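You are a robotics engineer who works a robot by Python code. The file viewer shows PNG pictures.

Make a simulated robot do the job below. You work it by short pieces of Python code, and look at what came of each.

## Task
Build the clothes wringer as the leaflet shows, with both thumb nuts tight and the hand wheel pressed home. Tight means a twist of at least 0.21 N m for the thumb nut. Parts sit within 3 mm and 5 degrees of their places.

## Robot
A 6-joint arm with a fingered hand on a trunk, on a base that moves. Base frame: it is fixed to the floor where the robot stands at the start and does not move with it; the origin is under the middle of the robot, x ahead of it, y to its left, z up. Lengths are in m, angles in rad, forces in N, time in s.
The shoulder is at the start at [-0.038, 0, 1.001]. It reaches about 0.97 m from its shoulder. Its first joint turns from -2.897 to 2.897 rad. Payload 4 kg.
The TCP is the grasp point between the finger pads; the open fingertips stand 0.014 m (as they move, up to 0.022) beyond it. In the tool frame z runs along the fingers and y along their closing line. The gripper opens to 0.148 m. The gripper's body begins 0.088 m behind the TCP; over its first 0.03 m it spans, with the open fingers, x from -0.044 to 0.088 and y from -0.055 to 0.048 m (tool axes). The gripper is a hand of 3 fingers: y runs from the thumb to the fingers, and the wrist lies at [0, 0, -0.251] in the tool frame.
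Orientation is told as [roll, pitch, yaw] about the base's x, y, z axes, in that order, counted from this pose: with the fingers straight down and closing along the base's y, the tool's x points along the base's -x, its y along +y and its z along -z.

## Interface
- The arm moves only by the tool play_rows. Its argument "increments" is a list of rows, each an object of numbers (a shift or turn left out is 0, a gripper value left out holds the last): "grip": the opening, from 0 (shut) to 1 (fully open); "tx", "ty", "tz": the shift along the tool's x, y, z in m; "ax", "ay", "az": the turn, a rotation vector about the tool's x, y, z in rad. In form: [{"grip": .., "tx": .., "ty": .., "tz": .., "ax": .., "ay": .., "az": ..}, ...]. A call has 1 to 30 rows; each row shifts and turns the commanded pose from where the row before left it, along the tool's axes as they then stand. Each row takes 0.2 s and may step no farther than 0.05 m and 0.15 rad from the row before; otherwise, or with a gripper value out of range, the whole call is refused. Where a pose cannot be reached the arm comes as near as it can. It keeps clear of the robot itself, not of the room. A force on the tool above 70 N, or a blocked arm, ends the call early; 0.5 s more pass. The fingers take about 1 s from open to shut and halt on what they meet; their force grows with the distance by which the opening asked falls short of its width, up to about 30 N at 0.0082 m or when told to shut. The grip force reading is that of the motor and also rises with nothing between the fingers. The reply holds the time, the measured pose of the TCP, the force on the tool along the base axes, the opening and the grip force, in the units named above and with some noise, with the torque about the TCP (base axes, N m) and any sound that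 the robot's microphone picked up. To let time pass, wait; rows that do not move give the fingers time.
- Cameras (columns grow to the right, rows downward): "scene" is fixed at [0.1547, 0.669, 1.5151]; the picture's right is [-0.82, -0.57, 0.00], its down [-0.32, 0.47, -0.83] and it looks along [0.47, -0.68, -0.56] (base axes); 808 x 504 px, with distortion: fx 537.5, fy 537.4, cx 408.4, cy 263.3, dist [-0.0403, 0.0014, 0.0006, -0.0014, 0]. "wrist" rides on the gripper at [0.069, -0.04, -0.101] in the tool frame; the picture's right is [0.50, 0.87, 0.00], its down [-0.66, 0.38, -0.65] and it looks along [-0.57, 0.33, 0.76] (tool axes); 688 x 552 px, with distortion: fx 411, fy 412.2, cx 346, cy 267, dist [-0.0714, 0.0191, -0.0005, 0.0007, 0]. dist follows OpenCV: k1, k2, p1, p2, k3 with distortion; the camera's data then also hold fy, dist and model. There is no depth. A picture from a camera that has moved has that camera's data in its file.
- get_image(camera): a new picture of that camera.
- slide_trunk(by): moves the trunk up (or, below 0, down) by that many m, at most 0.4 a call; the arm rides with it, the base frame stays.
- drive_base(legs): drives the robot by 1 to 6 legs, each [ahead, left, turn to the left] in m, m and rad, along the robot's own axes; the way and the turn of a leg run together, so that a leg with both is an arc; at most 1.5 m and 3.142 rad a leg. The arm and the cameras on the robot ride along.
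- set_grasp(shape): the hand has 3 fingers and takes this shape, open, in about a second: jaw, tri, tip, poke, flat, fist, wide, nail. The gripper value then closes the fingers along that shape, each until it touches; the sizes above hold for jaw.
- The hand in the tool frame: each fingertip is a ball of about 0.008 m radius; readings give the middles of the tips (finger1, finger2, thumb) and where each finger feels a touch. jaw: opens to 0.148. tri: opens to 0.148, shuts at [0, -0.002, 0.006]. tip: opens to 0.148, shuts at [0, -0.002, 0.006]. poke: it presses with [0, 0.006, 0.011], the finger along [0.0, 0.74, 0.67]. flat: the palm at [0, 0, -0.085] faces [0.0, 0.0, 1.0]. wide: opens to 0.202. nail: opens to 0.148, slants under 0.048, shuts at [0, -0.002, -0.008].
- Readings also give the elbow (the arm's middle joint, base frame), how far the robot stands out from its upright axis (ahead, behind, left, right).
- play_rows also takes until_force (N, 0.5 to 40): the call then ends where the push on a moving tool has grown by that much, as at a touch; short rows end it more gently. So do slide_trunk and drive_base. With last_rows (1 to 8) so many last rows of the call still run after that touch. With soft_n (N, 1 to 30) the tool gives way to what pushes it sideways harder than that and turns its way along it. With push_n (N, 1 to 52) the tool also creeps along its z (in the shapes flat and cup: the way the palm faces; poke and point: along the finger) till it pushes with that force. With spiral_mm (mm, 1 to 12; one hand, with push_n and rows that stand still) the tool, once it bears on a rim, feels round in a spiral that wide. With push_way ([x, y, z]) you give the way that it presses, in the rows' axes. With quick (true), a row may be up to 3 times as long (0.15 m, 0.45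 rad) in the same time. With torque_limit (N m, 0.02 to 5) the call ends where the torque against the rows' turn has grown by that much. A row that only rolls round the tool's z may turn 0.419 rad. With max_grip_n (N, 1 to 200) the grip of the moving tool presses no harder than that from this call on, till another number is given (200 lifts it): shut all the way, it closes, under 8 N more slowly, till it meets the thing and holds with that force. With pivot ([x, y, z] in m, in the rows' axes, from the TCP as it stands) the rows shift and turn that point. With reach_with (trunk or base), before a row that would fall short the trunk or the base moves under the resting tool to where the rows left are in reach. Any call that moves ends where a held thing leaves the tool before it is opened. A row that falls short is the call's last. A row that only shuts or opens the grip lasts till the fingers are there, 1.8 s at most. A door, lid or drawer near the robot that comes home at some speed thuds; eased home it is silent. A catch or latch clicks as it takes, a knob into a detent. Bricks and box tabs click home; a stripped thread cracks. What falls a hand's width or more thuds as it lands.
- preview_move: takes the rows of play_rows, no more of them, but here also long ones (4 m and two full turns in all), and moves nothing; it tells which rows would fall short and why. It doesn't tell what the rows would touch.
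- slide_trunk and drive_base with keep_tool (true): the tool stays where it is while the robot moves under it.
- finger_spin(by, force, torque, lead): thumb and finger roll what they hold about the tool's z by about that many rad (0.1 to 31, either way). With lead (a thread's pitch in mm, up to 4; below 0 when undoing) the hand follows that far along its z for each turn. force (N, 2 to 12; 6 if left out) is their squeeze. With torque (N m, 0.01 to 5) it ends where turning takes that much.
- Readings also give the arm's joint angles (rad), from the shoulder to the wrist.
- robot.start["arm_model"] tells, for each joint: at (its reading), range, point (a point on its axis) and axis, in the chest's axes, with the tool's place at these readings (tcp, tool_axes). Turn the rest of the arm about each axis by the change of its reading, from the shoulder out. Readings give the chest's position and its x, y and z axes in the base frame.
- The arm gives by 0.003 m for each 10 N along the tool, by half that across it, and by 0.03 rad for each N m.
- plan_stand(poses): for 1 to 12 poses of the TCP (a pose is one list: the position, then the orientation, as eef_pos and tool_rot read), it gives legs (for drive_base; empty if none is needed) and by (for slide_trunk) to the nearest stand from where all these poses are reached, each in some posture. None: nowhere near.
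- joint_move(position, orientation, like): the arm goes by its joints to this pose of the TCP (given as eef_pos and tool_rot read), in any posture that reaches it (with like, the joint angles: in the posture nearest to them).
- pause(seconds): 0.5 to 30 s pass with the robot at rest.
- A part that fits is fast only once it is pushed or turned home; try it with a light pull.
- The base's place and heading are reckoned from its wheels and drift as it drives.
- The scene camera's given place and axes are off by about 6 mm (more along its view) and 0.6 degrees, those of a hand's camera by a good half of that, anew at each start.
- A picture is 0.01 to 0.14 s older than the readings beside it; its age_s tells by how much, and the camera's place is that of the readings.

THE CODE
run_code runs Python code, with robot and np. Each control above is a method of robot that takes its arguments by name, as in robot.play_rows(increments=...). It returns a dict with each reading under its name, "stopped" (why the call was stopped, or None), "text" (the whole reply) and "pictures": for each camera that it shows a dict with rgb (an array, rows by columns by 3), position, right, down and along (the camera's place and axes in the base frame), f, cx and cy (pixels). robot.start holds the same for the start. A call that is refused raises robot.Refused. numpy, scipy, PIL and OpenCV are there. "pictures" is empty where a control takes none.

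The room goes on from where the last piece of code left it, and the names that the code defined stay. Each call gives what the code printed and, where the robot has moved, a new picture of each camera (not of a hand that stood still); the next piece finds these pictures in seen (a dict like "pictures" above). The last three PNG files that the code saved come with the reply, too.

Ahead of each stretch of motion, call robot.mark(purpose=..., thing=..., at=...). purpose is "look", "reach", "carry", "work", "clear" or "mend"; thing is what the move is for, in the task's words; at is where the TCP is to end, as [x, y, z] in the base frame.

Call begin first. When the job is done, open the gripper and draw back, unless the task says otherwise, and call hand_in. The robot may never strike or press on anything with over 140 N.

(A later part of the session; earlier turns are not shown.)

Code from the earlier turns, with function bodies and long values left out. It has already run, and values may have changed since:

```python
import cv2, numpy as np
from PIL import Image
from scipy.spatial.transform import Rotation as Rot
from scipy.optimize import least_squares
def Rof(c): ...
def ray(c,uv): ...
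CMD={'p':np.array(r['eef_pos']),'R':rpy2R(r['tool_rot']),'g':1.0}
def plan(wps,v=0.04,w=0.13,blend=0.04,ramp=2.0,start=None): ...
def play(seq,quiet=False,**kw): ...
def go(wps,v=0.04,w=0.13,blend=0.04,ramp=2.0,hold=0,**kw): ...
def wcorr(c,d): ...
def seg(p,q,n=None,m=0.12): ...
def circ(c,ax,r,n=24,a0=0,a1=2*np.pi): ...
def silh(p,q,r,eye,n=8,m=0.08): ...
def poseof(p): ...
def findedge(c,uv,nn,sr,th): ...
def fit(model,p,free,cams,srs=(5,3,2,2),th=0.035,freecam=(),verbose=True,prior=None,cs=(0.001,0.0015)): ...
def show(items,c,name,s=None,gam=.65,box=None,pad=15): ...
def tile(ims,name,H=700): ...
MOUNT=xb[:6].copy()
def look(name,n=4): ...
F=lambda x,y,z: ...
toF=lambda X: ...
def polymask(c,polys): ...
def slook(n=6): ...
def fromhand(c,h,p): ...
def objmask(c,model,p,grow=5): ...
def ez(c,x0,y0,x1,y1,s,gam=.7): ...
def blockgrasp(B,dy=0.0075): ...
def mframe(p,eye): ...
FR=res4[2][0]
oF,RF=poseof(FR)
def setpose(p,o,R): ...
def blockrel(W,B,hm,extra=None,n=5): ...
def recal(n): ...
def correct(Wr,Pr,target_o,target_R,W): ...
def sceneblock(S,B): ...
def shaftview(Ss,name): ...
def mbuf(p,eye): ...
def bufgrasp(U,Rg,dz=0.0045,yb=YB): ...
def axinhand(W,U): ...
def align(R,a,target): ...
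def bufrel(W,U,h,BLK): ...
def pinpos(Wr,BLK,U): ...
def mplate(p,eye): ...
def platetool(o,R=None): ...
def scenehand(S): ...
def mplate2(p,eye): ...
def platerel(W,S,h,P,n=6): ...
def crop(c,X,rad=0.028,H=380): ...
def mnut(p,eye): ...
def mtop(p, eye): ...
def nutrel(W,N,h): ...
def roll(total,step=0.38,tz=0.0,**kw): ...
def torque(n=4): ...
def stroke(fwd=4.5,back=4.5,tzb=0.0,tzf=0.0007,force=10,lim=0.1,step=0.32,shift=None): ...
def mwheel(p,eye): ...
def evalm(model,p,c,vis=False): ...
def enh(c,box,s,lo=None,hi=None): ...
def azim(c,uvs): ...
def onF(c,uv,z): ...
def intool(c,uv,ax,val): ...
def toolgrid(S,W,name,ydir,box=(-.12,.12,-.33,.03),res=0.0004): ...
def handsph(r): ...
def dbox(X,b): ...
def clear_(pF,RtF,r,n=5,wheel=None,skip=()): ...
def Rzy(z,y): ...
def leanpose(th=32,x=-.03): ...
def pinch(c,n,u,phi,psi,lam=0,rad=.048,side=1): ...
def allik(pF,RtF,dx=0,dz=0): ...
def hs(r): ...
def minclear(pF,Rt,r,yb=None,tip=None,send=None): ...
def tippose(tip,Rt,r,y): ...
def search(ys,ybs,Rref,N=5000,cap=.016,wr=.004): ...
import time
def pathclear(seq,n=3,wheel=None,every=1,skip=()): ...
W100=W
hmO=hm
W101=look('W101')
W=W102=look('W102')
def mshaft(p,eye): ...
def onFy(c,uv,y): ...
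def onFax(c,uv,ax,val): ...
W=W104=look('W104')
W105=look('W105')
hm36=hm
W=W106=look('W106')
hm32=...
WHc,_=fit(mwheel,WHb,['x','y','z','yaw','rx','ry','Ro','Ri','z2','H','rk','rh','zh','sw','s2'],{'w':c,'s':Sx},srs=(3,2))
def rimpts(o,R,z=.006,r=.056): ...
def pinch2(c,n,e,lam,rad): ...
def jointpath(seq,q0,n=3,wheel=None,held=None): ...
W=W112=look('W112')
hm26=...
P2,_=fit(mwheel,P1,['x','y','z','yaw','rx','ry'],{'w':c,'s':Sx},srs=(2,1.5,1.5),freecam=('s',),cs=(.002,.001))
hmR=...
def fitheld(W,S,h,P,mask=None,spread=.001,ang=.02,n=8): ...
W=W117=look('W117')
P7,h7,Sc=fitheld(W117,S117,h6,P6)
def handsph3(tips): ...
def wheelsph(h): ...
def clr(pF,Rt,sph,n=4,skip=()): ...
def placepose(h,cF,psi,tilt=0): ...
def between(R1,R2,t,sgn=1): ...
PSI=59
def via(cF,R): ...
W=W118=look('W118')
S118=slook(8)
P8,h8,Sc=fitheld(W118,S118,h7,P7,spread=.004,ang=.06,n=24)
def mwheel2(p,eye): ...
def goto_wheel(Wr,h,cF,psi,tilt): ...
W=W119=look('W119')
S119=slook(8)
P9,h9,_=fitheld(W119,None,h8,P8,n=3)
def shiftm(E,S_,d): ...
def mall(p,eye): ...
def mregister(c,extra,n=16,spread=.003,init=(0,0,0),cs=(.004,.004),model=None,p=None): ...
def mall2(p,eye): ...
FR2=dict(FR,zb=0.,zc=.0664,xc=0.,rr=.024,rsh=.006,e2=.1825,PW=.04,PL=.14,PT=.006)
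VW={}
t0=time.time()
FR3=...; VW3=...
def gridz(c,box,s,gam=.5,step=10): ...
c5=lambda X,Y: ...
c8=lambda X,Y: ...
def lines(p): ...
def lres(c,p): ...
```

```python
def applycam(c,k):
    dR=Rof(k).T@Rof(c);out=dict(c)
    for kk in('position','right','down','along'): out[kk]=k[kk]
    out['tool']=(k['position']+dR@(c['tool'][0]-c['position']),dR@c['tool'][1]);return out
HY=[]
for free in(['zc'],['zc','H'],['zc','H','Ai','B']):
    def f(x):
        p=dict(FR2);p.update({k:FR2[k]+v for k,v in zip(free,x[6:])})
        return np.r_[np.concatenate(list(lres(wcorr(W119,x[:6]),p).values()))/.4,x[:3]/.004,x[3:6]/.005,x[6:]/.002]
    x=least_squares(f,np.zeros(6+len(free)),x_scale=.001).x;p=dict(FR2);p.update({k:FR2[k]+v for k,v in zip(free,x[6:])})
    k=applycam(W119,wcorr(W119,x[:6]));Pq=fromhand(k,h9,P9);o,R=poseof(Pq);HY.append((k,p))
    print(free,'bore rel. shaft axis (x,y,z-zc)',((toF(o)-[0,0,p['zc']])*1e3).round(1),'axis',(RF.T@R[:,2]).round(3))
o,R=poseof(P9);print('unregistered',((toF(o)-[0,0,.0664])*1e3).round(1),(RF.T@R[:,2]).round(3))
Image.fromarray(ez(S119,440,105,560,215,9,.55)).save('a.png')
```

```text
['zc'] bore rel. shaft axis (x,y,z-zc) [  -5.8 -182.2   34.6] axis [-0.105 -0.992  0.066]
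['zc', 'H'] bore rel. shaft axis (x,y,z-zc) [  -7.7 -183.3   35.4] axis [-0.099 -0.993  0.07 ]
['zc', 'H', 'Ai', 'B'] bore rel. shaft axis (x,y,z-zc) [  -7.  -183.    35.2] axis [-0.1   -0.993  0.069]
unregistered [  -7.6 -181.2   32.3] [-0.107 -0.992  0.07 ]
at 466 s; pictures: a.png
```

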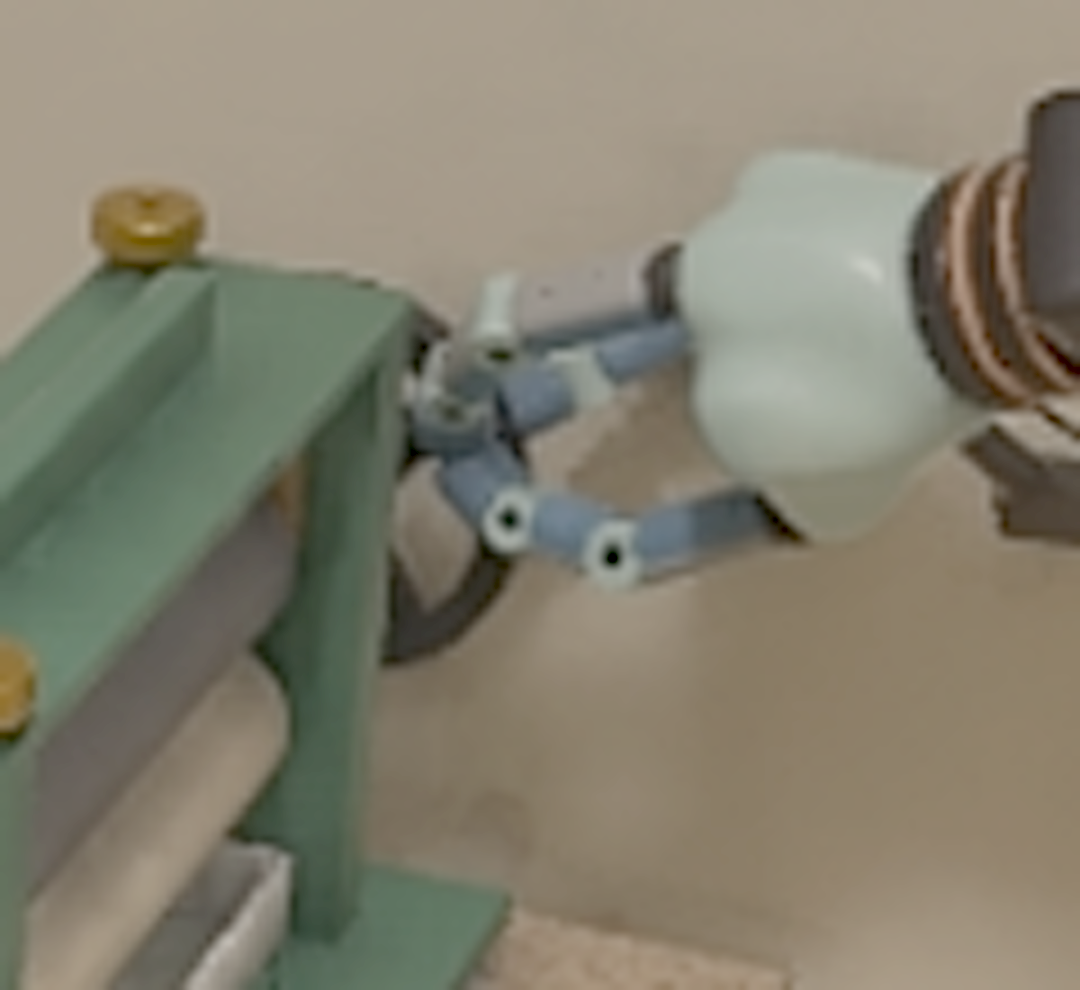

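```python
p0=CMD['p'].copy()
r=go([(p0+RF@[.002,-.0033,-.010],None,None),(p0+RF@[.0068,-.0033,-.035],None,None)],v=.005,blend=.004,ramp=1,hold=2,until_force=2.5)
W=W120=look('W120');S120=slook(10)
P10,h10,_=fitheld(W120,None,h9,P9,n=3)
Image.fromarray(ez(W120,260,0,688,400,3.5,.5)).save('a.png')
Image.fromarray(ez(S120,440,105,560,215,9,.55)).save('b.png')
```

```text
t 467.9 pos [0.665, -0.4351, 0.9687] rpy° [-22.63 -57.58  20.45] F [-1.0, -0.5, -1.8] M [-0.04, 0.03, 0.0] open 0.015 gf 29.9 stop None
    mean force: [-0.33, -0.18, -0.62] | fingertips: [[0.003, 0.0068, 0.0038], [-0.006, 0.0051, 0.0016], [0.0, -0.0159, 0.003]] | touch: [-, -, [0.0, -0.0119, 0.004]] | joint angles: [0.871, 0.688, 0.0, 1.667, 1.895, 0.761, 2.15] | joints allow a turn about the tool's z of: [0.873, -5.061]
score 125.4
x=0.7098±0.3, y=-0.4278±0.1, z=0.9452±0.1, yaw=11.32°±0.25, rx=80.80°±0.21, ry=-60.28°±0.64
   {'w': (145, 0.19)} 
origin in hand [-0.0037  0.0111  0.0493] axis [ 0.09  -0.991  0.1  ] spoke [ 0.027 -0.097 -0.995]
[array([-0.0055,  0.0459,  0.0003]), array([0.0037, 0.048 , 0.001 ]), array([-0.0004,  0.0488,  0.0224])] [0.0462, 0.0481, 0.0488]
at 468 s; pictures: scene, wrist, a.png, b.png
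```

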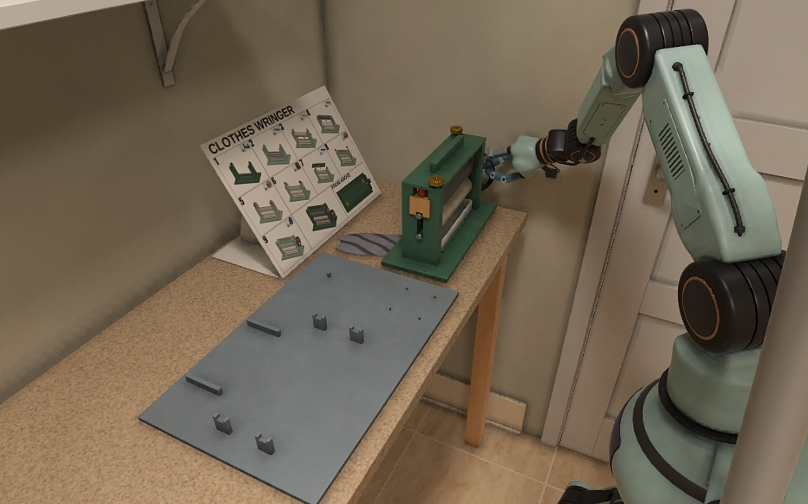

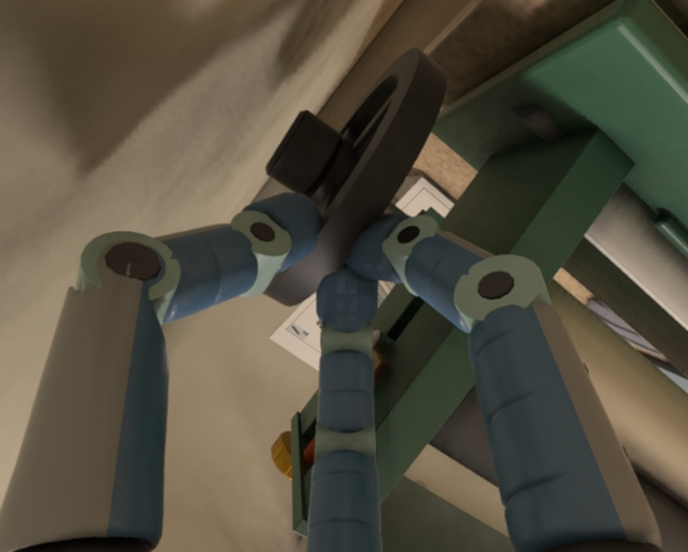

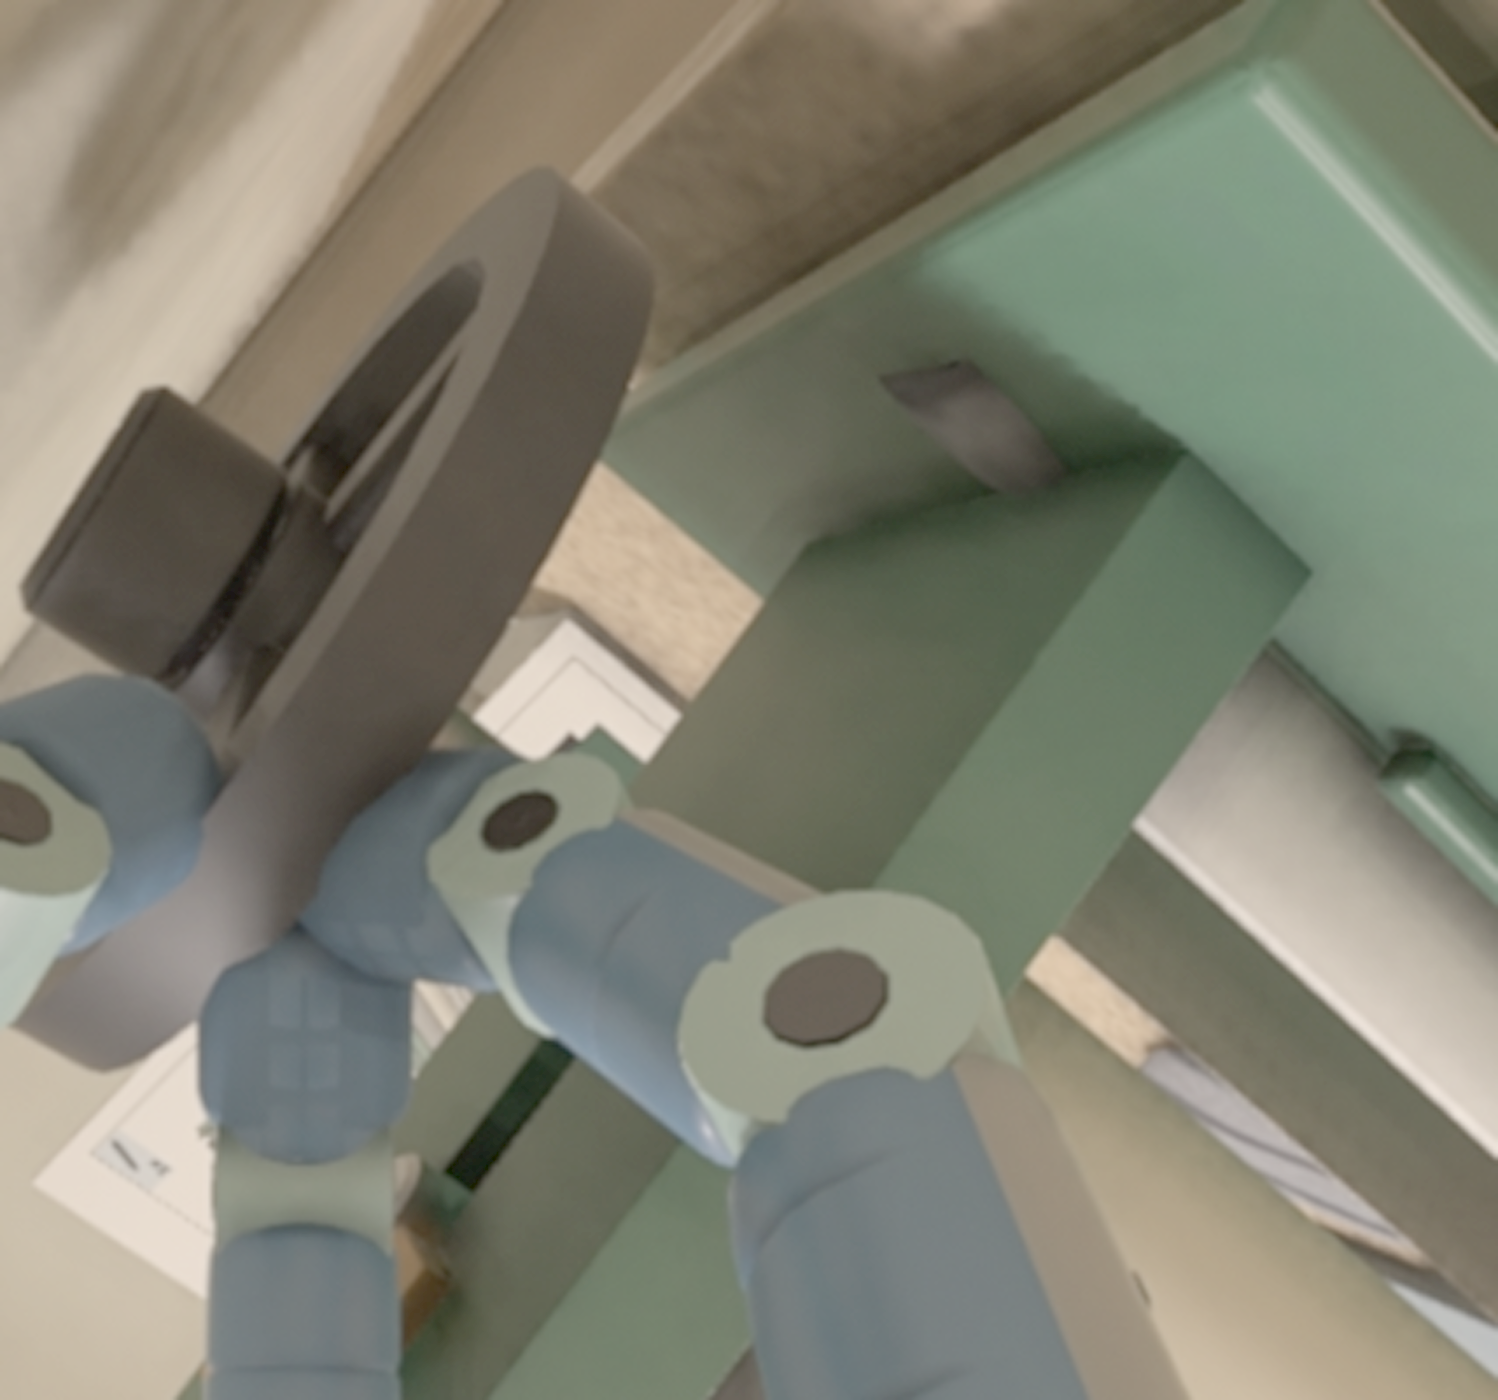

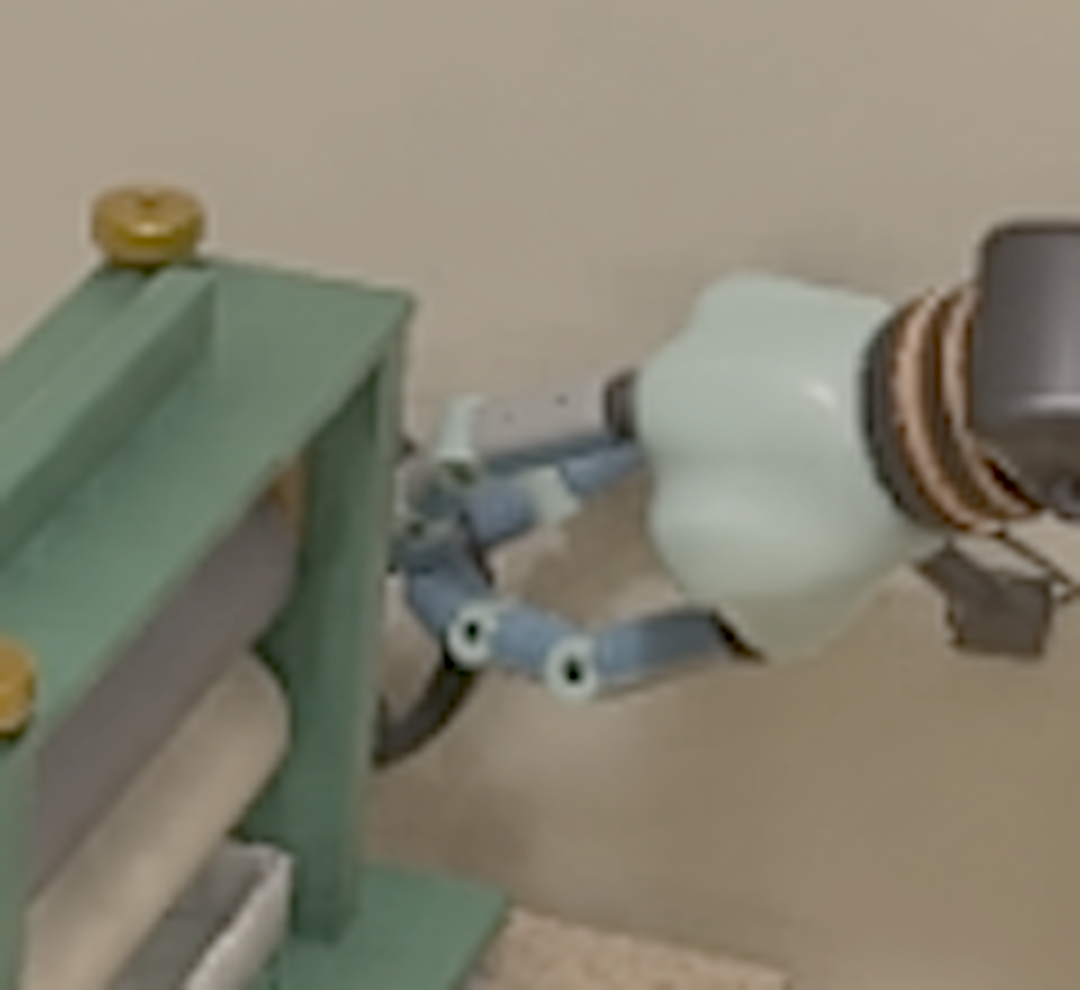

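```python
def msharp(p,eye):
    Ai,Ao,B,H,zb,zc,rr,rs,e2,Sn=[p[k] for k in 'Ai Ao B H zb zc rr rsh e2 Sn'.split()];PW,PL_,PT=p['PW'],p['PL'],p['PT'];E=[];S_=[]
    k=-1
    E+=[seg((-B,-Ai,zb),(-B,-Ai,H),50,.02),seg((-B,-Ao,zb),(-B,-Ao,H),50,.02),seg((B,-Ao,zb),(B,-Ao,H),50,.02),seg((-B,-Ai,zb),(-B,-Ao,zb),10,.1),seg((-B,-Ao,zb),(B,-Ao,zb),10,.08)]
    E+=[seg((-Sn,-Ao,zc+.008),(-Sn,-Ao,.105),10,.1),seg((Sn,-Ao,zc+.008),(Sn,-Ao,.105),10,.1)]
    E+=[seg((-PW,-PL_,H),(-PW,0,H),30,.05),seg((-PW,-PL_,H+PT),(-PW,0,H+PT),30,.05),seg((-PW,-PL_,H+PT),(PW,-PL_,H+PT),10,.1)]
    E+=silh((0,-.106,zc),(0,0.0,zc),rr,eye,16,.02)[:2]+silh((0,-.14,zc),(0,-e2+.002,zc),rs,eye,24,.02)
    S_+=[('b',(-B,-Ao,-.01),(B,-Ai,zc-rs)),('b',(-B,-Ao,-.01),(-Sn,-Ai,H)),('b',(Sn,-Ao,-.01),(B,-Ai,H)),('b',(-PW,-PL_,H),(PW,PL_,H+PT)),('c',(0,-.11,zc+2*rr),(0,.11,zc+2*rr),rr+.002),('c',(0,-.11,zc),(0,.11,zc),rr-.0003),('b',(-.021,-.143,.109),(.021,-.113,.1525))]
    return E,S_
def jointreg(views,p,free,x0,srs=(3,2,1.5),rel=(.0004,.001),com=(.004,.005),pri=.0015,model=None,verbose=True):
    model=model or msharp;names=list(views);n=len(names);x=np.r_[x0,np.zeros(6*n+len(free))]
    def un(x):
        q=dict(p);q.update({k:p[k]+v for k,v in zip(free,x[6+6*n:])});return q,{nm:wcorr(views[nm],x[:6]+x[6+6*i:12+6*i]) for i,nm in enumerate(names)}
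    for sr in srs:
        q,cc=un(x);ob={}
        for nm,c in cc.items():
            uv,nn,ok=evalm(model,q,c,True);i=np.where(ok)[0];e,g=findedge(views[nm],uv[i],nn[i],sr,.035);ob[nm]=(i[g],e[g],nn[i[g]])
        def f(x,det=False):
            q,cc=un(x);res={nm:((evalm(model,q,cc[nm])[i]-e)*nn).sum(1) for nm,(i,e,nn) in ob.items()}
            if det: return res
            r=np.concatenate(list(res.values()))/.8;r=np.sign(r)*np.sqrt(.5*np.log1p(r*r/.5))
            return np.r_[r,x[:3]/com[0],x[3:6]/com[1],x[6:6+6*n]/np.tile([rel[0]]*3+[rel[1]]*3,n),x[6+6*n:]/pri]
        s=least_squares(f,x,x_scale=.001,max_nfev=25);x=s.x
    q,cc=un(x);sd=np.sqrt(np.diag(np.linalg.pinv(s.jac.T@s.jac)))
    if verbose: print('common',(RF.T@x[:3]*1e3).round(1),(x[3:6]*1e3).round(1),'sd',(sd[:3]*1e3).round(1),{k:round(q[k],4) for k in free},{k:(len(v),round(float(np.median(np.abs(v))),2)) for k,v in f(x,True).items()})
    return q,{nm:dict(applycam(views[nm],cc[nm]),mask=views[nm]['mask']) for nm in names},x[:6]
V2={'119':dict(W119,mask=hmR|objmask(W119,mwheel,P9,2)),'120':dict(W120,mask=hmR|objmask(W120,mwheel,P10,2))}
V2['120']['mask']=V2['120']['mask']&~polymask(W120,[[(391,201),(407,209),(404,214),(388,207)]])
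hbest=(np.array([-.0042,.0112,.0498]),h9[1])
for x0 in(np.r_[RF@[.0017,-.0016,-.0005],.0045,-.0043,.0028],np.r_[RF@[.0001,-.0035,.0036],-.0004,.0032,.0081]):
    q,VR,xc_=jointreg(V2,FR2,['zc','H','B','Ai','rr'],x0)
    o,R=poseof(fromhand(VR['120'],hbest,P10));print('   bore rel',((toF(o)-[0,0,q['zc']])*1e3).round(1),(RF.T@R[:,2]).round(3))
tile([show([(msharp,q)],VR['119'],None,box=(340,0,688,552),s=2),show([(msharp,q)],VR['120'],None,box=(260,80,688,552),s=2.3)],'a.png',1104)
```

```text
common [ 0.5 -1.3  1.6] [ 1.1  2.1 -2.8] sd [1.1 0.7 0.9] {'zc': np.float64(0.0666), 'H': np.float64(0.1743), 'B': np.float64(0.0409), 'Ai': np.float64(0.1185), 'rr': np.float64(0.0246)} {'119': (175, 0.19), '120': (128, 0.27)}
   bore rel [   1.2 -185.4   -1.3] [-0.11  -0.992  0.067]
common [-0.4 -1.8  2.3] [ 1.   2.5 -2.4] sd [1.  0.7 0.9] {'zc': np.float64(0.0652), 'H': np.float64(0.1724), 'B': np.float64(0.041), 'Ai': np.float64(0.1184), 'rr': np.float64(0.0231)} {'119': (169, 0.16), '120': (114, 0.22)}
   bore rel [   0.3 -185.7    0.5] [-0.11  -0.992  0.067]
at 468 s; pictures: a.png
```

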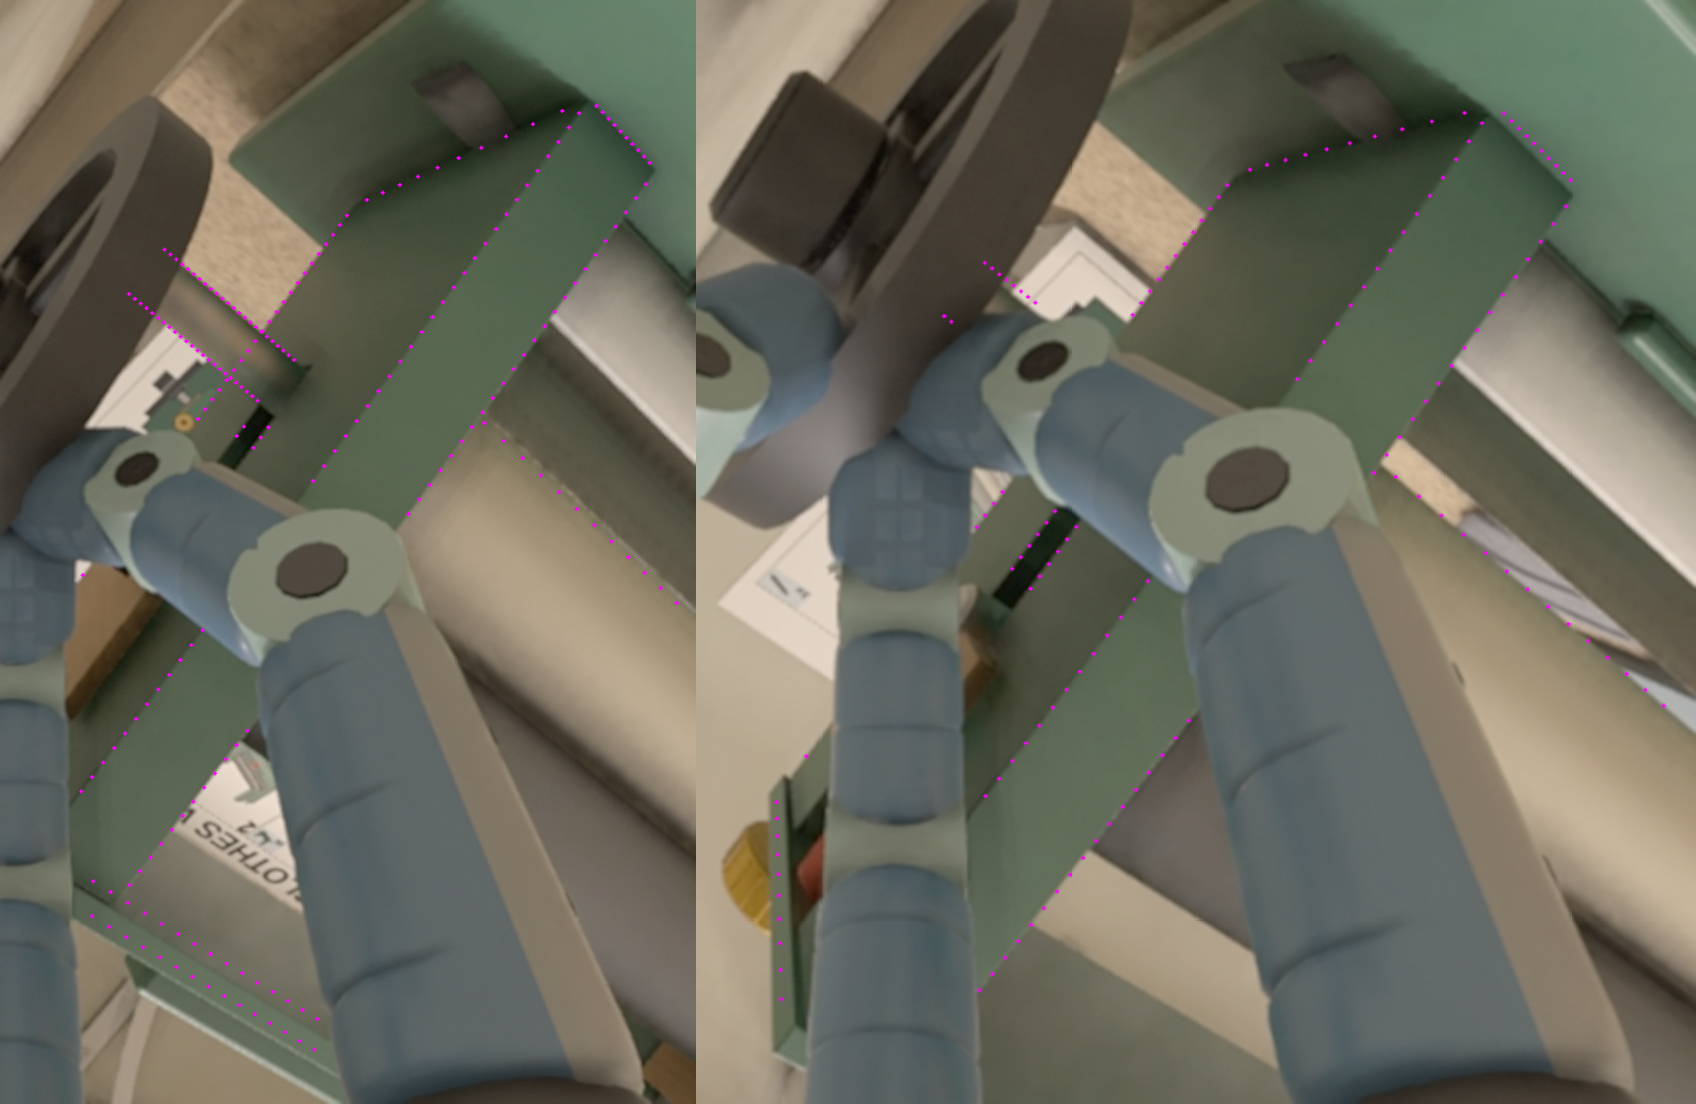

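```python
c35=lambda X,Y:(260+(X+.5)/3.5-.5,(Y+.5)/3.5-.5)
def lines120(p):
    B,Ai,Ao,H,zb,zc,Lb=[p[k] for k in 'B Ai Ao H zb zc Lb'.split()];Z,Y,X=(0,0,1),(0,1,0),(1,0,0)
    return [('fo',(-B,-Ao,0),Z,0,[c35(1186,453),c35(876,888),c35(490,1398)]),('fi',(-B,-Ai,0),Z,0,[c35(1311,572),c35(1135,823),c35(1028,972),(432.0,442.5),(381.5,503.5)]),
    ('bo',(B,-Ao,0),Z,0,[c35(762,600),c35(683,714)]),('ff',(-B,0,zb),Y,0,[c35(1186,453),c35(1311,572)]),('fout',(0,-Ao,zb),X,0,[c35(1186,453),c35(808,545)]),
    ('sh',(0,0,zc),Y,.006,[c35(475,718),c35(520,755)]),('ro',(0,0,zc),Y,.024,[c35(1028,972),c35(1145,1062)]),('ps',(0,-.14,H+.0057),X,0,[(292.5,420),(293.5,530)])]
lines119=lines
def both(free,rel=.0008):
    def un(x):
        p=dict(FR2);p.update({k:FR2[k]+v for k,v in zip(free,x[12:])});return p,wcorr(W119,x[:6]),wcorr(W120,x[:6]+x[6:12])
    def f(x,det=False):
        global lines
        p,a,b=un(x);lines=lambda p:[l for l in lines119(p) if l[0]!='bb'];ra=lres(a,p);lines=lines120;rb=lres(b,p);lines=lines119
        if det: return ra,rb
        return np.r_[np.concatenate(list(ra.values())+list(rb.values()))/.4,x[:3]/.004,x[3:6]/.005,x[6:9]/rel,x[9:12]/.002,x[12:]/.0015]
    s=least_squares(f,np.zeros(12+len(free)),x_scale=.001,loss='soft_l1');p,a,b=un(s.x)
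    print(free,(s.x[12:]*1e3).round(1),'cam',(RF.T@s.x[:3]*1e3).round(1),(s.x[3:6]*1e3).round(1),'rel',(RF.T@s.x[6:9]*1e3).round(1),(s.x[9:12]*1e3).round(1),'cost',round(s.cost,1))
    k=applycam(W120,b);o,R=poseof(fromhand(k,hbest,P10));print('   bore rel',((toF(o)-[0,0,p['zc']])*1e3).round(1),(RF.T@R[:,2]).round(3));return p,applycam(W119,a),k,f(s.x,True)
for free in(['zc'],['zc','H'],['zc','H','B','Ai','PL']):
    pp,ka,kb,rr_=both(free)
print({k:v.round(1).tolist() for k,v in rr_[1].items()})
Vj={'119':dict(ka,mask=V2['119']['mask']),'120':dict(kb,mask=V2['120']['mask'])}
q,VR,_=jointreg(Vj,pp,['zc','H','B','Ai','rr','PT'],np.zeros(6),srs=(1.5,1.2),rel=(.0006,.0015))
o,R=poseof(fromhand(VR['120'],hbest,P10));print('   bore rel',((toF(o)-[0,0,q['zc']])*1e3).round(1),(RF.T@R[:,2]).round(3))
tile([show([(msharp,q)],VR['119'],None,box=(340,0,688,552),s=2),show([(msharp,q)],VR['120'],None,box=(260,80,688,552),s=2.3)],'a.png',1104)
# scene cross-check
for Sx,Wx,nm in((S118,W118,'118'),(S119,VR['119'],'119'),(S120,VR['120'],'120')):
    Pq=fromhand(Wx,hbest,P10);c=dict(Sx);mk=np.ones(c['rgb'].shape[:2],bool);mk[120:235,440:500]=False
    c['mask']=mk|scenehand(Sx)|objmask(Sx,mwheel,Pq,2)&~objmask(Sx,mall2,q,1)
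    _,cc=fit(mall2,q,[],{'s':c},srs=(3,2,1.2),freecam=('s',),cs=(.003,.0005),verbose=False);k=cc['s']
    k['mask']=scenehand(Sx)|objmask(k,mall2,q,2)
    Pn,_=fit(mwheel,Pq,['x','z'],{'s':k},srs=(2.5,1.5,1.2),verbose=False);print(nm,'scene cam shift',(RF.T@(k['position']-Sx['position'])*1e3).round(1),'wheel shift by scene',(RF.T@(poseof(Pn)[0]-poseof(Pq)[0])*1e3).round(1))
Image.fromarray(show([(mwheel,Pq),(mall2,q)],dict(k,mask=np.zeros_like(mk)),None,box=(440,115,520,225),s=10)).save('b.png')
```

```text
['zc'] [-2.1] cam [ 1.6 -1.4 -0.4] [ 5.3 -2.6  0.9] rel [-0.8 -1.  -0.6] [ 1.4  0.7 -0.9] cost 38.8
   bore rel [   1.6 -185.6   -0.8] [-0.107 -0.992  0.062]
['zc', 'H'] [-1.7  1.1] cam [ 0.8 -2.   0.1] [ 5.9 -3.4  2. ] rel [-0.6 -1.  -0.7] [ 1.5  0.9 -0.8] cost 37.8
   bore rel [   1.  -185.9   -0.8] [-0.106 -0.992  0.061]
['zc', 'H', 'B', 'Ai', 'PL'] [-2.6 -1.1  0.5  0.6  0. ] cam [ 1.9 -0.9 -1.1] [ 4.9 -2.6 -1.1] rel [-0.5 -0.9 -0.6] [ 2.2  0.9 -1. ] cost 30.7
   bore rel [   2.2 -185.3   -1. ] [-0.109 -0.992  0.061]
{'fo': [0.0, 0.7, -0.8], 'fi': [-0.7, -0.1, 0.1, 1.9, -0.1], 'bo': [-0.5, 0.3], 'ff': [-0.3, 0.2], 'fout': [0.3, 0.0], 'sh': [0.1, -0.3], 'ro': [0.0, 1.5], 'ps': [-0.2, 0.1]}
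common [0.2 0.1 0.7] [-1.5  0.7  0.4] sd [1.1 0.8 0.9] {'zc': np.float64(0.0644), 'H': np.float64(0.172), 'B': np.float64(0.0403), 'Ai': np.float64(0.1186), 'rr': np.float64(0.0247), 'PT': np.float64(0.0067)} {'119': (188, 0.15), '120': (123, 0.27)}
   bore rel [   2.5 -184.9   -1.1] [-0.109 -0.992  0.063]
118 scene cam shift [-0.8  0.8 -0.4] wheel shift by scene [ 1.9 -0.3  1.7]
119 scene cam shift [-0.7  0.5 -0.8] wheel shift by scene [ 0.5 -0.1 -0. ]
120 scene cam shift [-0.9  1.  -0.3] wheel shift by scene [-0.3  0.   0.7]
at 468 s; pictures: a.png, b.png
```

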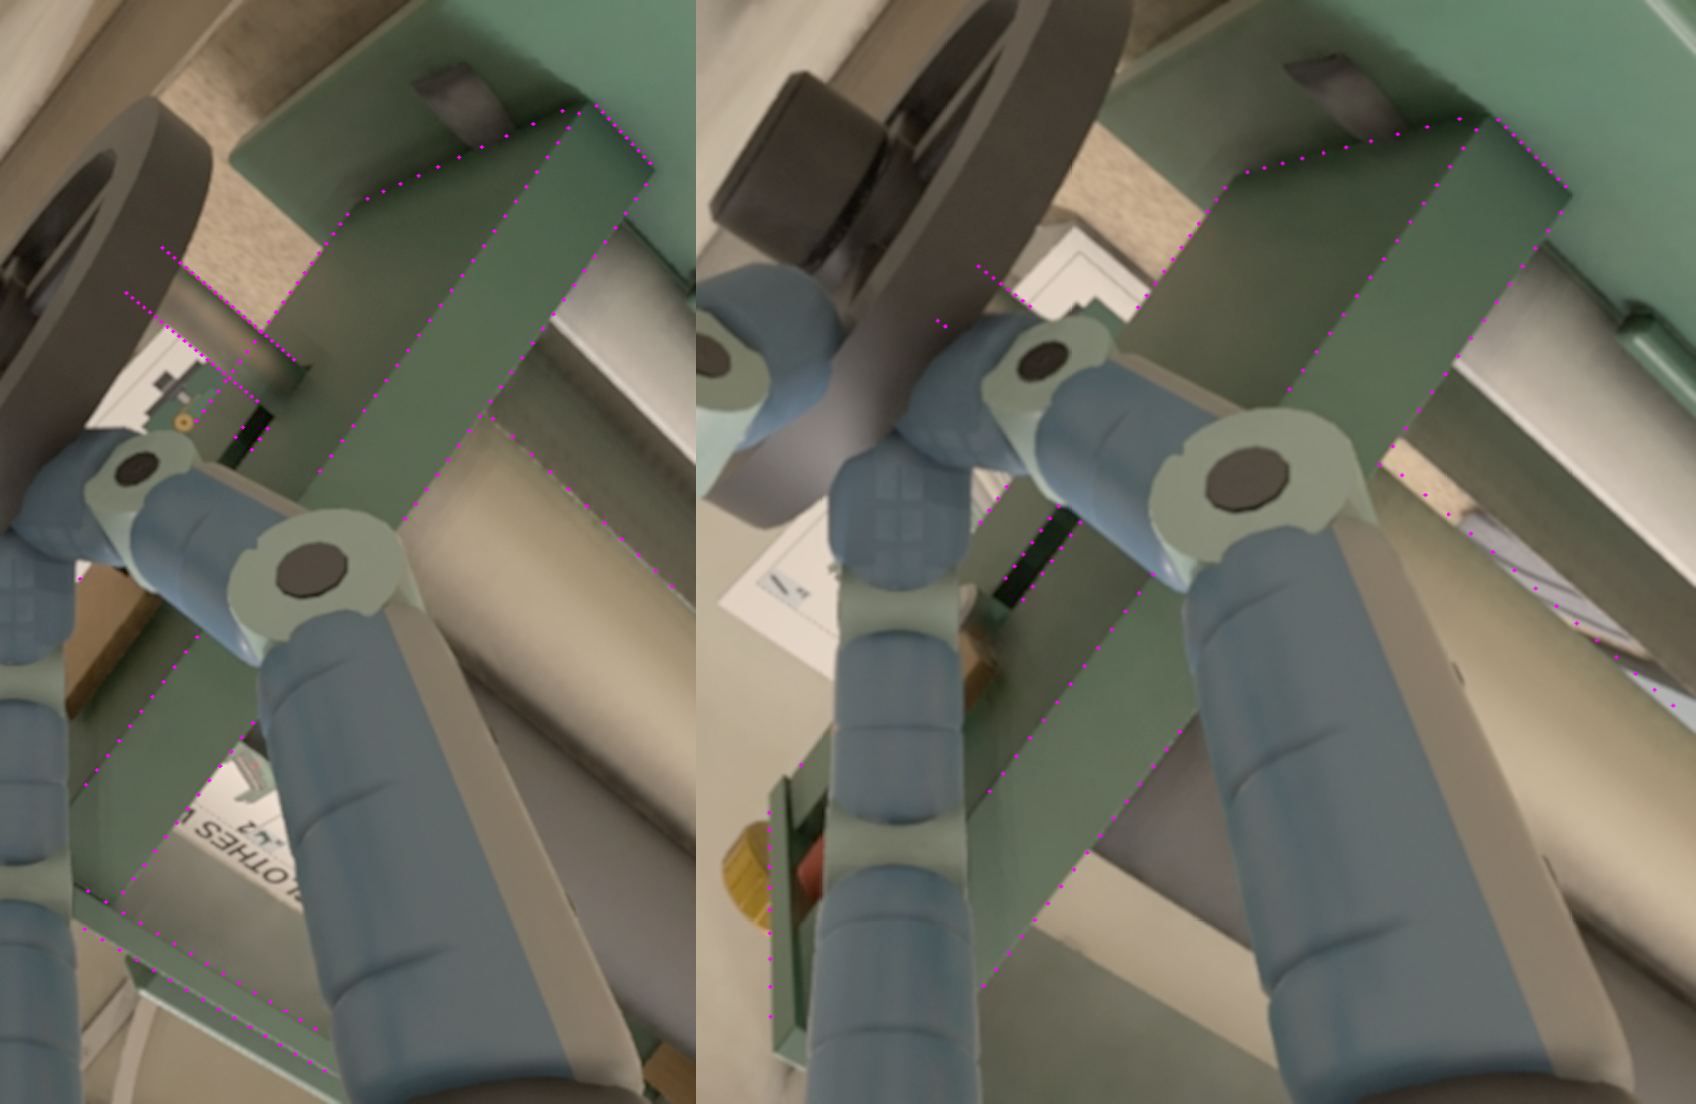

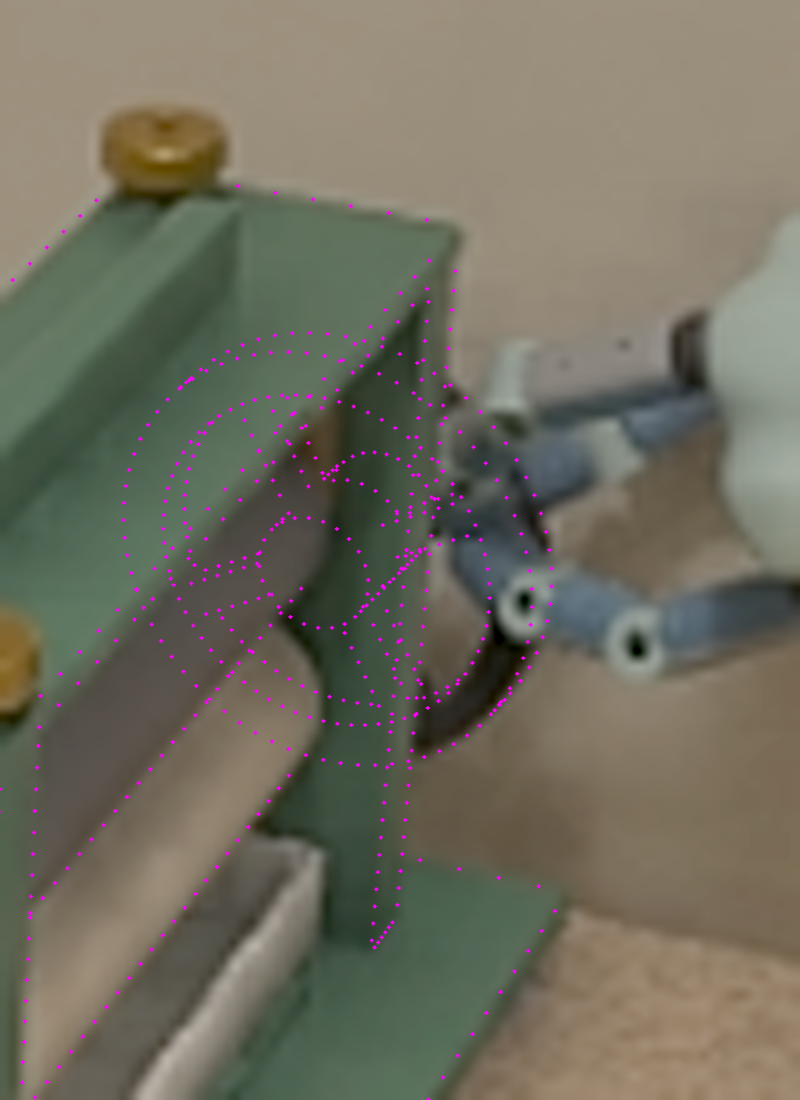

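```python
ZC=q['zc'];Wr=VR['120'];hW=hbest
def wheelmove(Wr,h,cF,tilt,base=None):
    """commanded pose that takes the wheel's bore centre to cF (frame), axis tilted by `tilt` toward the pinch side"""
    tp,tR=Wr['tool'];o=tp+tR@h[0];n=tR@h[1][:,2];ps=np.radians(PSI);D=np.array([-np.sin(ps),0,np.cos(ps)]);t=np.radians(tilt)
    N=RF@(np.cos(t)*np.array([0,-1.,0])+np.sin(t)*D);dR=align(np.eye(3),n,N);cp,cR=base or (CMD['p'],CMD['R'])
    return cp+(F(*cF)+dR@(tp-o)-tp),dR@cR,None
base=(CMD['p'].copy(),CMD['R'].copy());BASE0=base
x0,z0=.0003,ZC
wps=[wheelmove(Wr,hW,[x0,-.1845,z0],6),wheelmove(Wr,hW,[x0,-.1828,z0],4.2),wheelmove(Wr,hW,[x0,-.1800,z0],3)]
robot.mark(purpose='work',thing='hand wheel onto the shaft end',at=wheelmove(Wr,hW,[0,-.16,z0],0)[0].tolist())
seq=plan(wps,v=.0012,w=.015,blend=.0005,ramp=0);print(len(seq))
r=play(seq+[seq[-1]]*2,until_force=3)
def status(name,h,P,Wprev,n=6,spread=.001,ang=.025):
    W=look(name);P,h,_=fitheld(W,None,h,P,n=n,spread=spread,ang=ang)
    k=wcorr(W,np.r_[Wprev['position']-Wprev['raw']['position'],Rot.from_matrix(Rof(Wprev).T@Rof(Wprev['raw'])).as_rotvec() @ np.eye(3)]) if False else None
    return W,P,h
W=W121=look('W121');S121=slook(8)
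P11,h11,_=fitheld(W121,None,hW,P10,n=8,spread=.001,ang=.03)
```

```text
6
t 469.7 pos [0.662, -0.4354, 0.9706] rpy° [-18.62 -57.98  20.68] F [0.3, -0.3, -0.9] M [0.02, 0.06, 0.0] open 0.015 gf 30.3 stop None
    mean force: [-0.42, 0.26, -1.27] | fingertips: [[0.003, 0.0068, 0.0038], [-0.006, 0.0051, 0.0016], [0.0, -0.0159, 0.003]] | touch: [-, -, [0.0001, -0.0119, 0.004]] | joint angles: [0.899, 0.709, 0.0, 1.614, 1.761, 0.824, 2.257] | joints allow a turn about the tool's z of: [0.698, -5.236]
score 124.8
x=0.7066±0.2, y=-0.4248±0.1, z=0.9460±0.1, yaw=10.81°±0.20, rx=84.93°±0.18, ry=-59.55°±0.64
   {'w': (159, 0.29)} 
origin in hand [-0.0032  0.0108  0.0503] axis [ 0.091 -0.992  0.088] spoke [ 0.012 -0.088 -0.996]
[array([-0.0057,  0.0467,  0.0005]), array([0.0035, 0.049 , 0.0011]), array([-0.0006,  0.0495,  0.0226])] [0.0471, 0.0491, 0.0495]
at 470 s; pictures: scene, wrist
```

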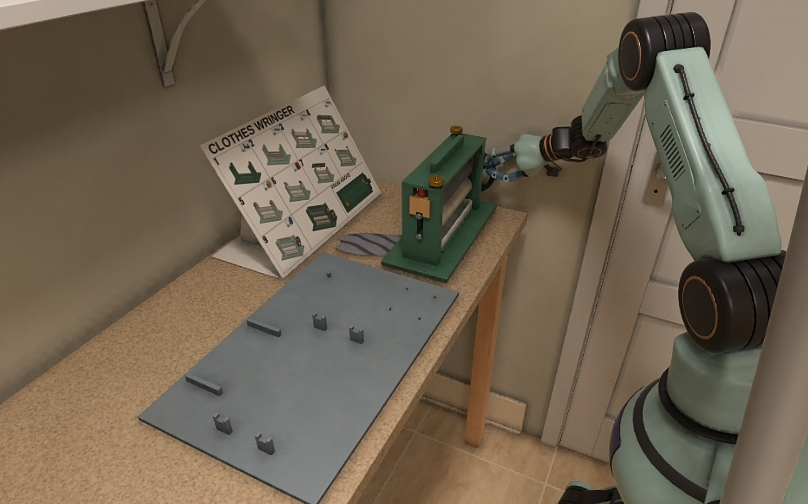

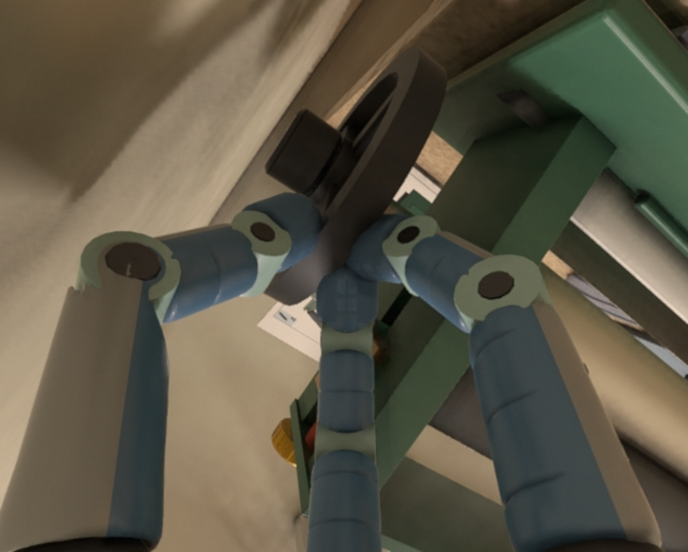

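```python
def camdelta(raw,reg): return np.r_[reg['position']-raw['position'],Rot.from_matrix(Rof(reg).T@Rof(raw)).as_rotvec()]
def withdelta(c,d):
    k=dict(c);k['position']=c['position']+d[:3];R=Rof(c)@Rot.from_rotvec(d[3:]).as_matrix().T;k['right'],k['down'],k['along']=R;return applycam(c,k)
DEL=camdelta(W120,VR['120']);FQ=dict(q)
print(np.abs(Rof(withdelta(W120,DEL))-Rof(VR['120'])).max())
def relstate(W,h,P,name='a.png',com=(.001,.002)):
    k=withdelta(W,DEL);k['mask']=hmR|objmask(W,mwheel,P,2)
    _,V_,_=jointreg({'w':k},FQ,[],np.zeros(6),srs=(4,2.5,1.5),rel=(1e-5,1e-5),com=com);k=V_['w']
    Pq=fromhand(k,h,P);o,R=poseof(Pq);n=RF.T@R[:,2];print('bore rel',((toF(o)-[0,0,ZC])*1e3).round(1),'axis',n.round(3),'tilt°',np.degrees(np.arccos(-n[1])).round(1),'knob end rel',((toF(o+.04*R[:,2])-[0,0,ZC])*1e3).round(1))
    if name:
        a=show([(msharp,FQ)],k,None,box=(240,30,660,420),s=2.3);b=show([(mwheel,P)],dict(W,mask=hmR),None,box=(240,30,480,320),s=3);tile([a,b],name,900)
    return k
W121r=relstate(W121,h11,P11)
```

```text
3.3306690738754696e-16
common [ 0.1  1.1 -0.3] [-0.1  0.   0.5] sd [0.2 0.2 0.3] {} {'w': (131, 0.24)}
bore rel [  -0.8 -180.4   -0.5] axis [-0.055 -0.998  0.029] tilt° 3.5 knob end rel [  -3.  -220.3    0.6]
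at 470 s; pictures: a.png
```

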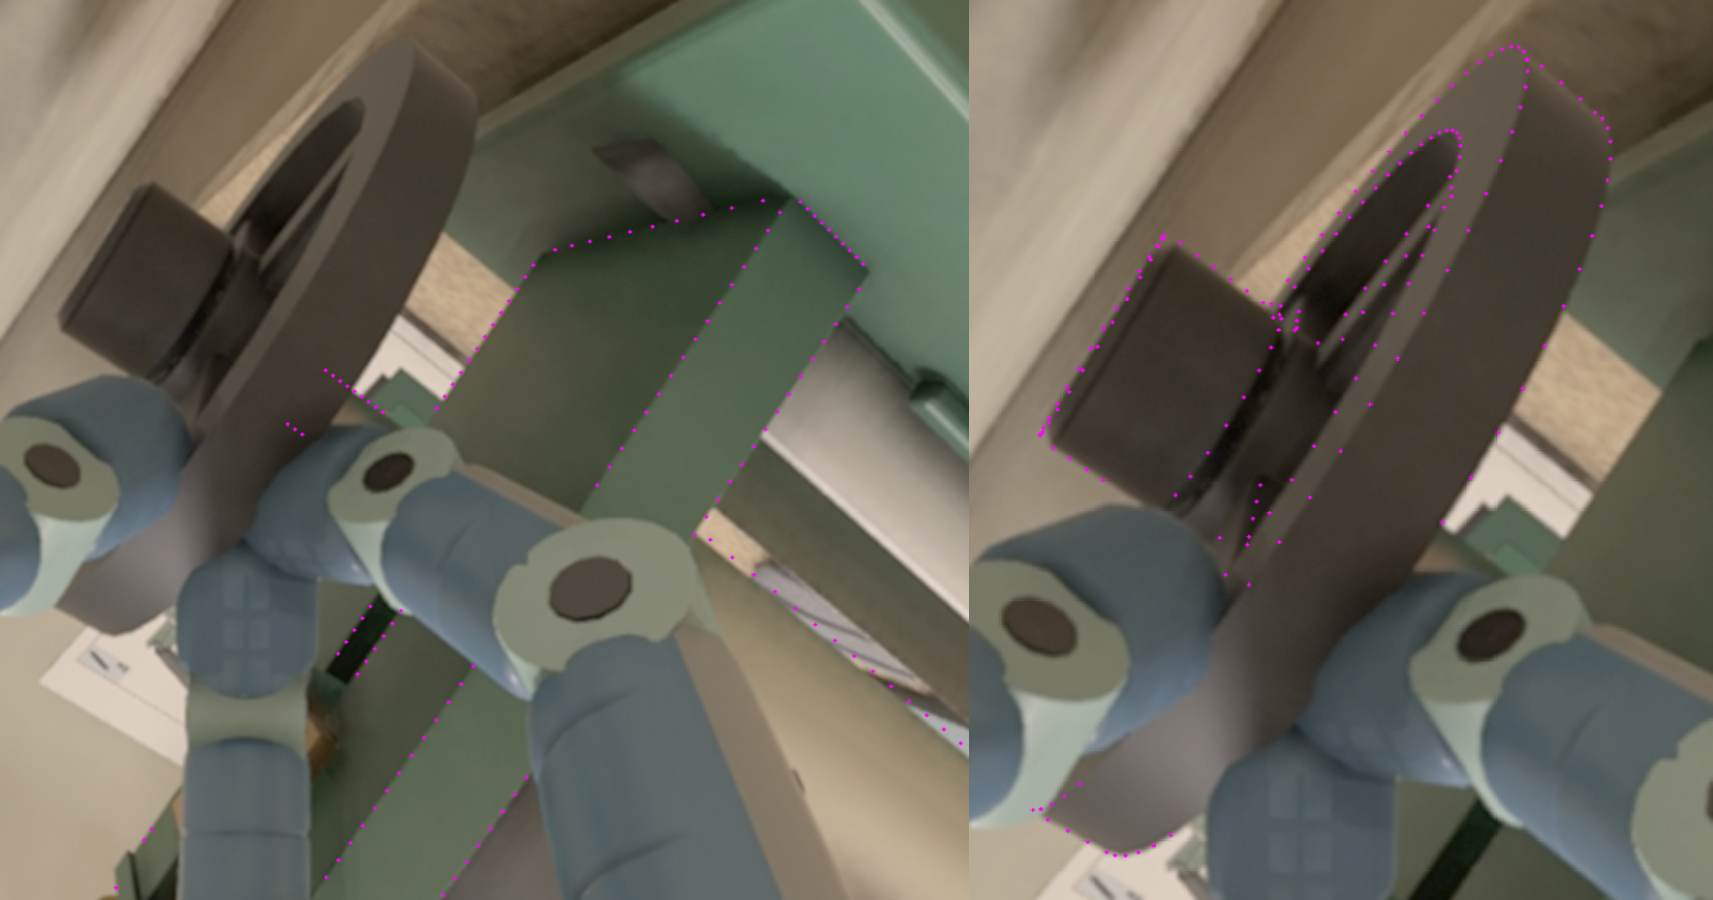

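```python
wps=[wheelmove(Wr,hW,[x0,-.178,z0],1.6,BASE0),wheelmove(Wr,hW,[x0,-.176,z0],0.4,BASE0)]
seq=plan(wps,v=.001,w=.012,blend=.0005,ramp=0);print(len(seq))
r=play(seq+[seq[-1]]*2,until_force=3)
W=W122=look('W122')
P12,h12,_=fitheld(W122,None,h11,P11,n=8,spread=.001,ang=.03)
W122r=relstate(W122,h12,P12)
```

```text
4
t 471.2 pos [0.661, -0.4332, 0.9698] rpy° [-16.33 -57.87  21.43] F [0.4, -0.5, -1.0] M [-0.01, -0.02, -0.01] open 0.015 gf 30.2 stop None
    mean force: [-0.07, -0.03, -0.63] | fingertips: [[0.003, 0.0068, 0.0038], [-0.006, 0.0051, 0.0016], [0.0, -0.0159, 0.003]] | touch: [-, -, [0.0005, -0.0118, 0.0044]] | joint angles: [0.909, 0.724, 0.0, 1.576, 1.686, 0.862, 2.313] | joints allow a turn about the tool's z of: [0.698, -5.236]
score 121.4
x=0.7055±0.2, y=-0.4205±0.1, z=0.9459±0.1, yaw=11.26°±0.18, rx=86.92°±0.16, ry=-59.05°±0.61
   {'w': (155, 0.26)} 
origin in hand [-0.0037  0.0105  0.0504] axis [ 0.094 -0.992  0.082] spoke [ 0.007 -0.082 -0.997]
[array([-0.0063,  0.0468,  0.0004]), array([0.0028, 0.0491, 0.0011]), array([-0.0012,  0.0495,  0.0226])] [0.0472, 0.0492, 0.0495]
common [ 0.9  1.1 -0.3] [ 0.8  0.4 -0.6] sd [0.2 0.2 0.3] {} {'w': (131, 0.25)}
bore rel [  -0.2 -176.1   -0.6] axis [-0.018 -1.     0.011] tilt° 1.2 knob end rel [  -1.  -216.1   -0.2]
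at 471 s; pictures: scene, wrist, a.png
```

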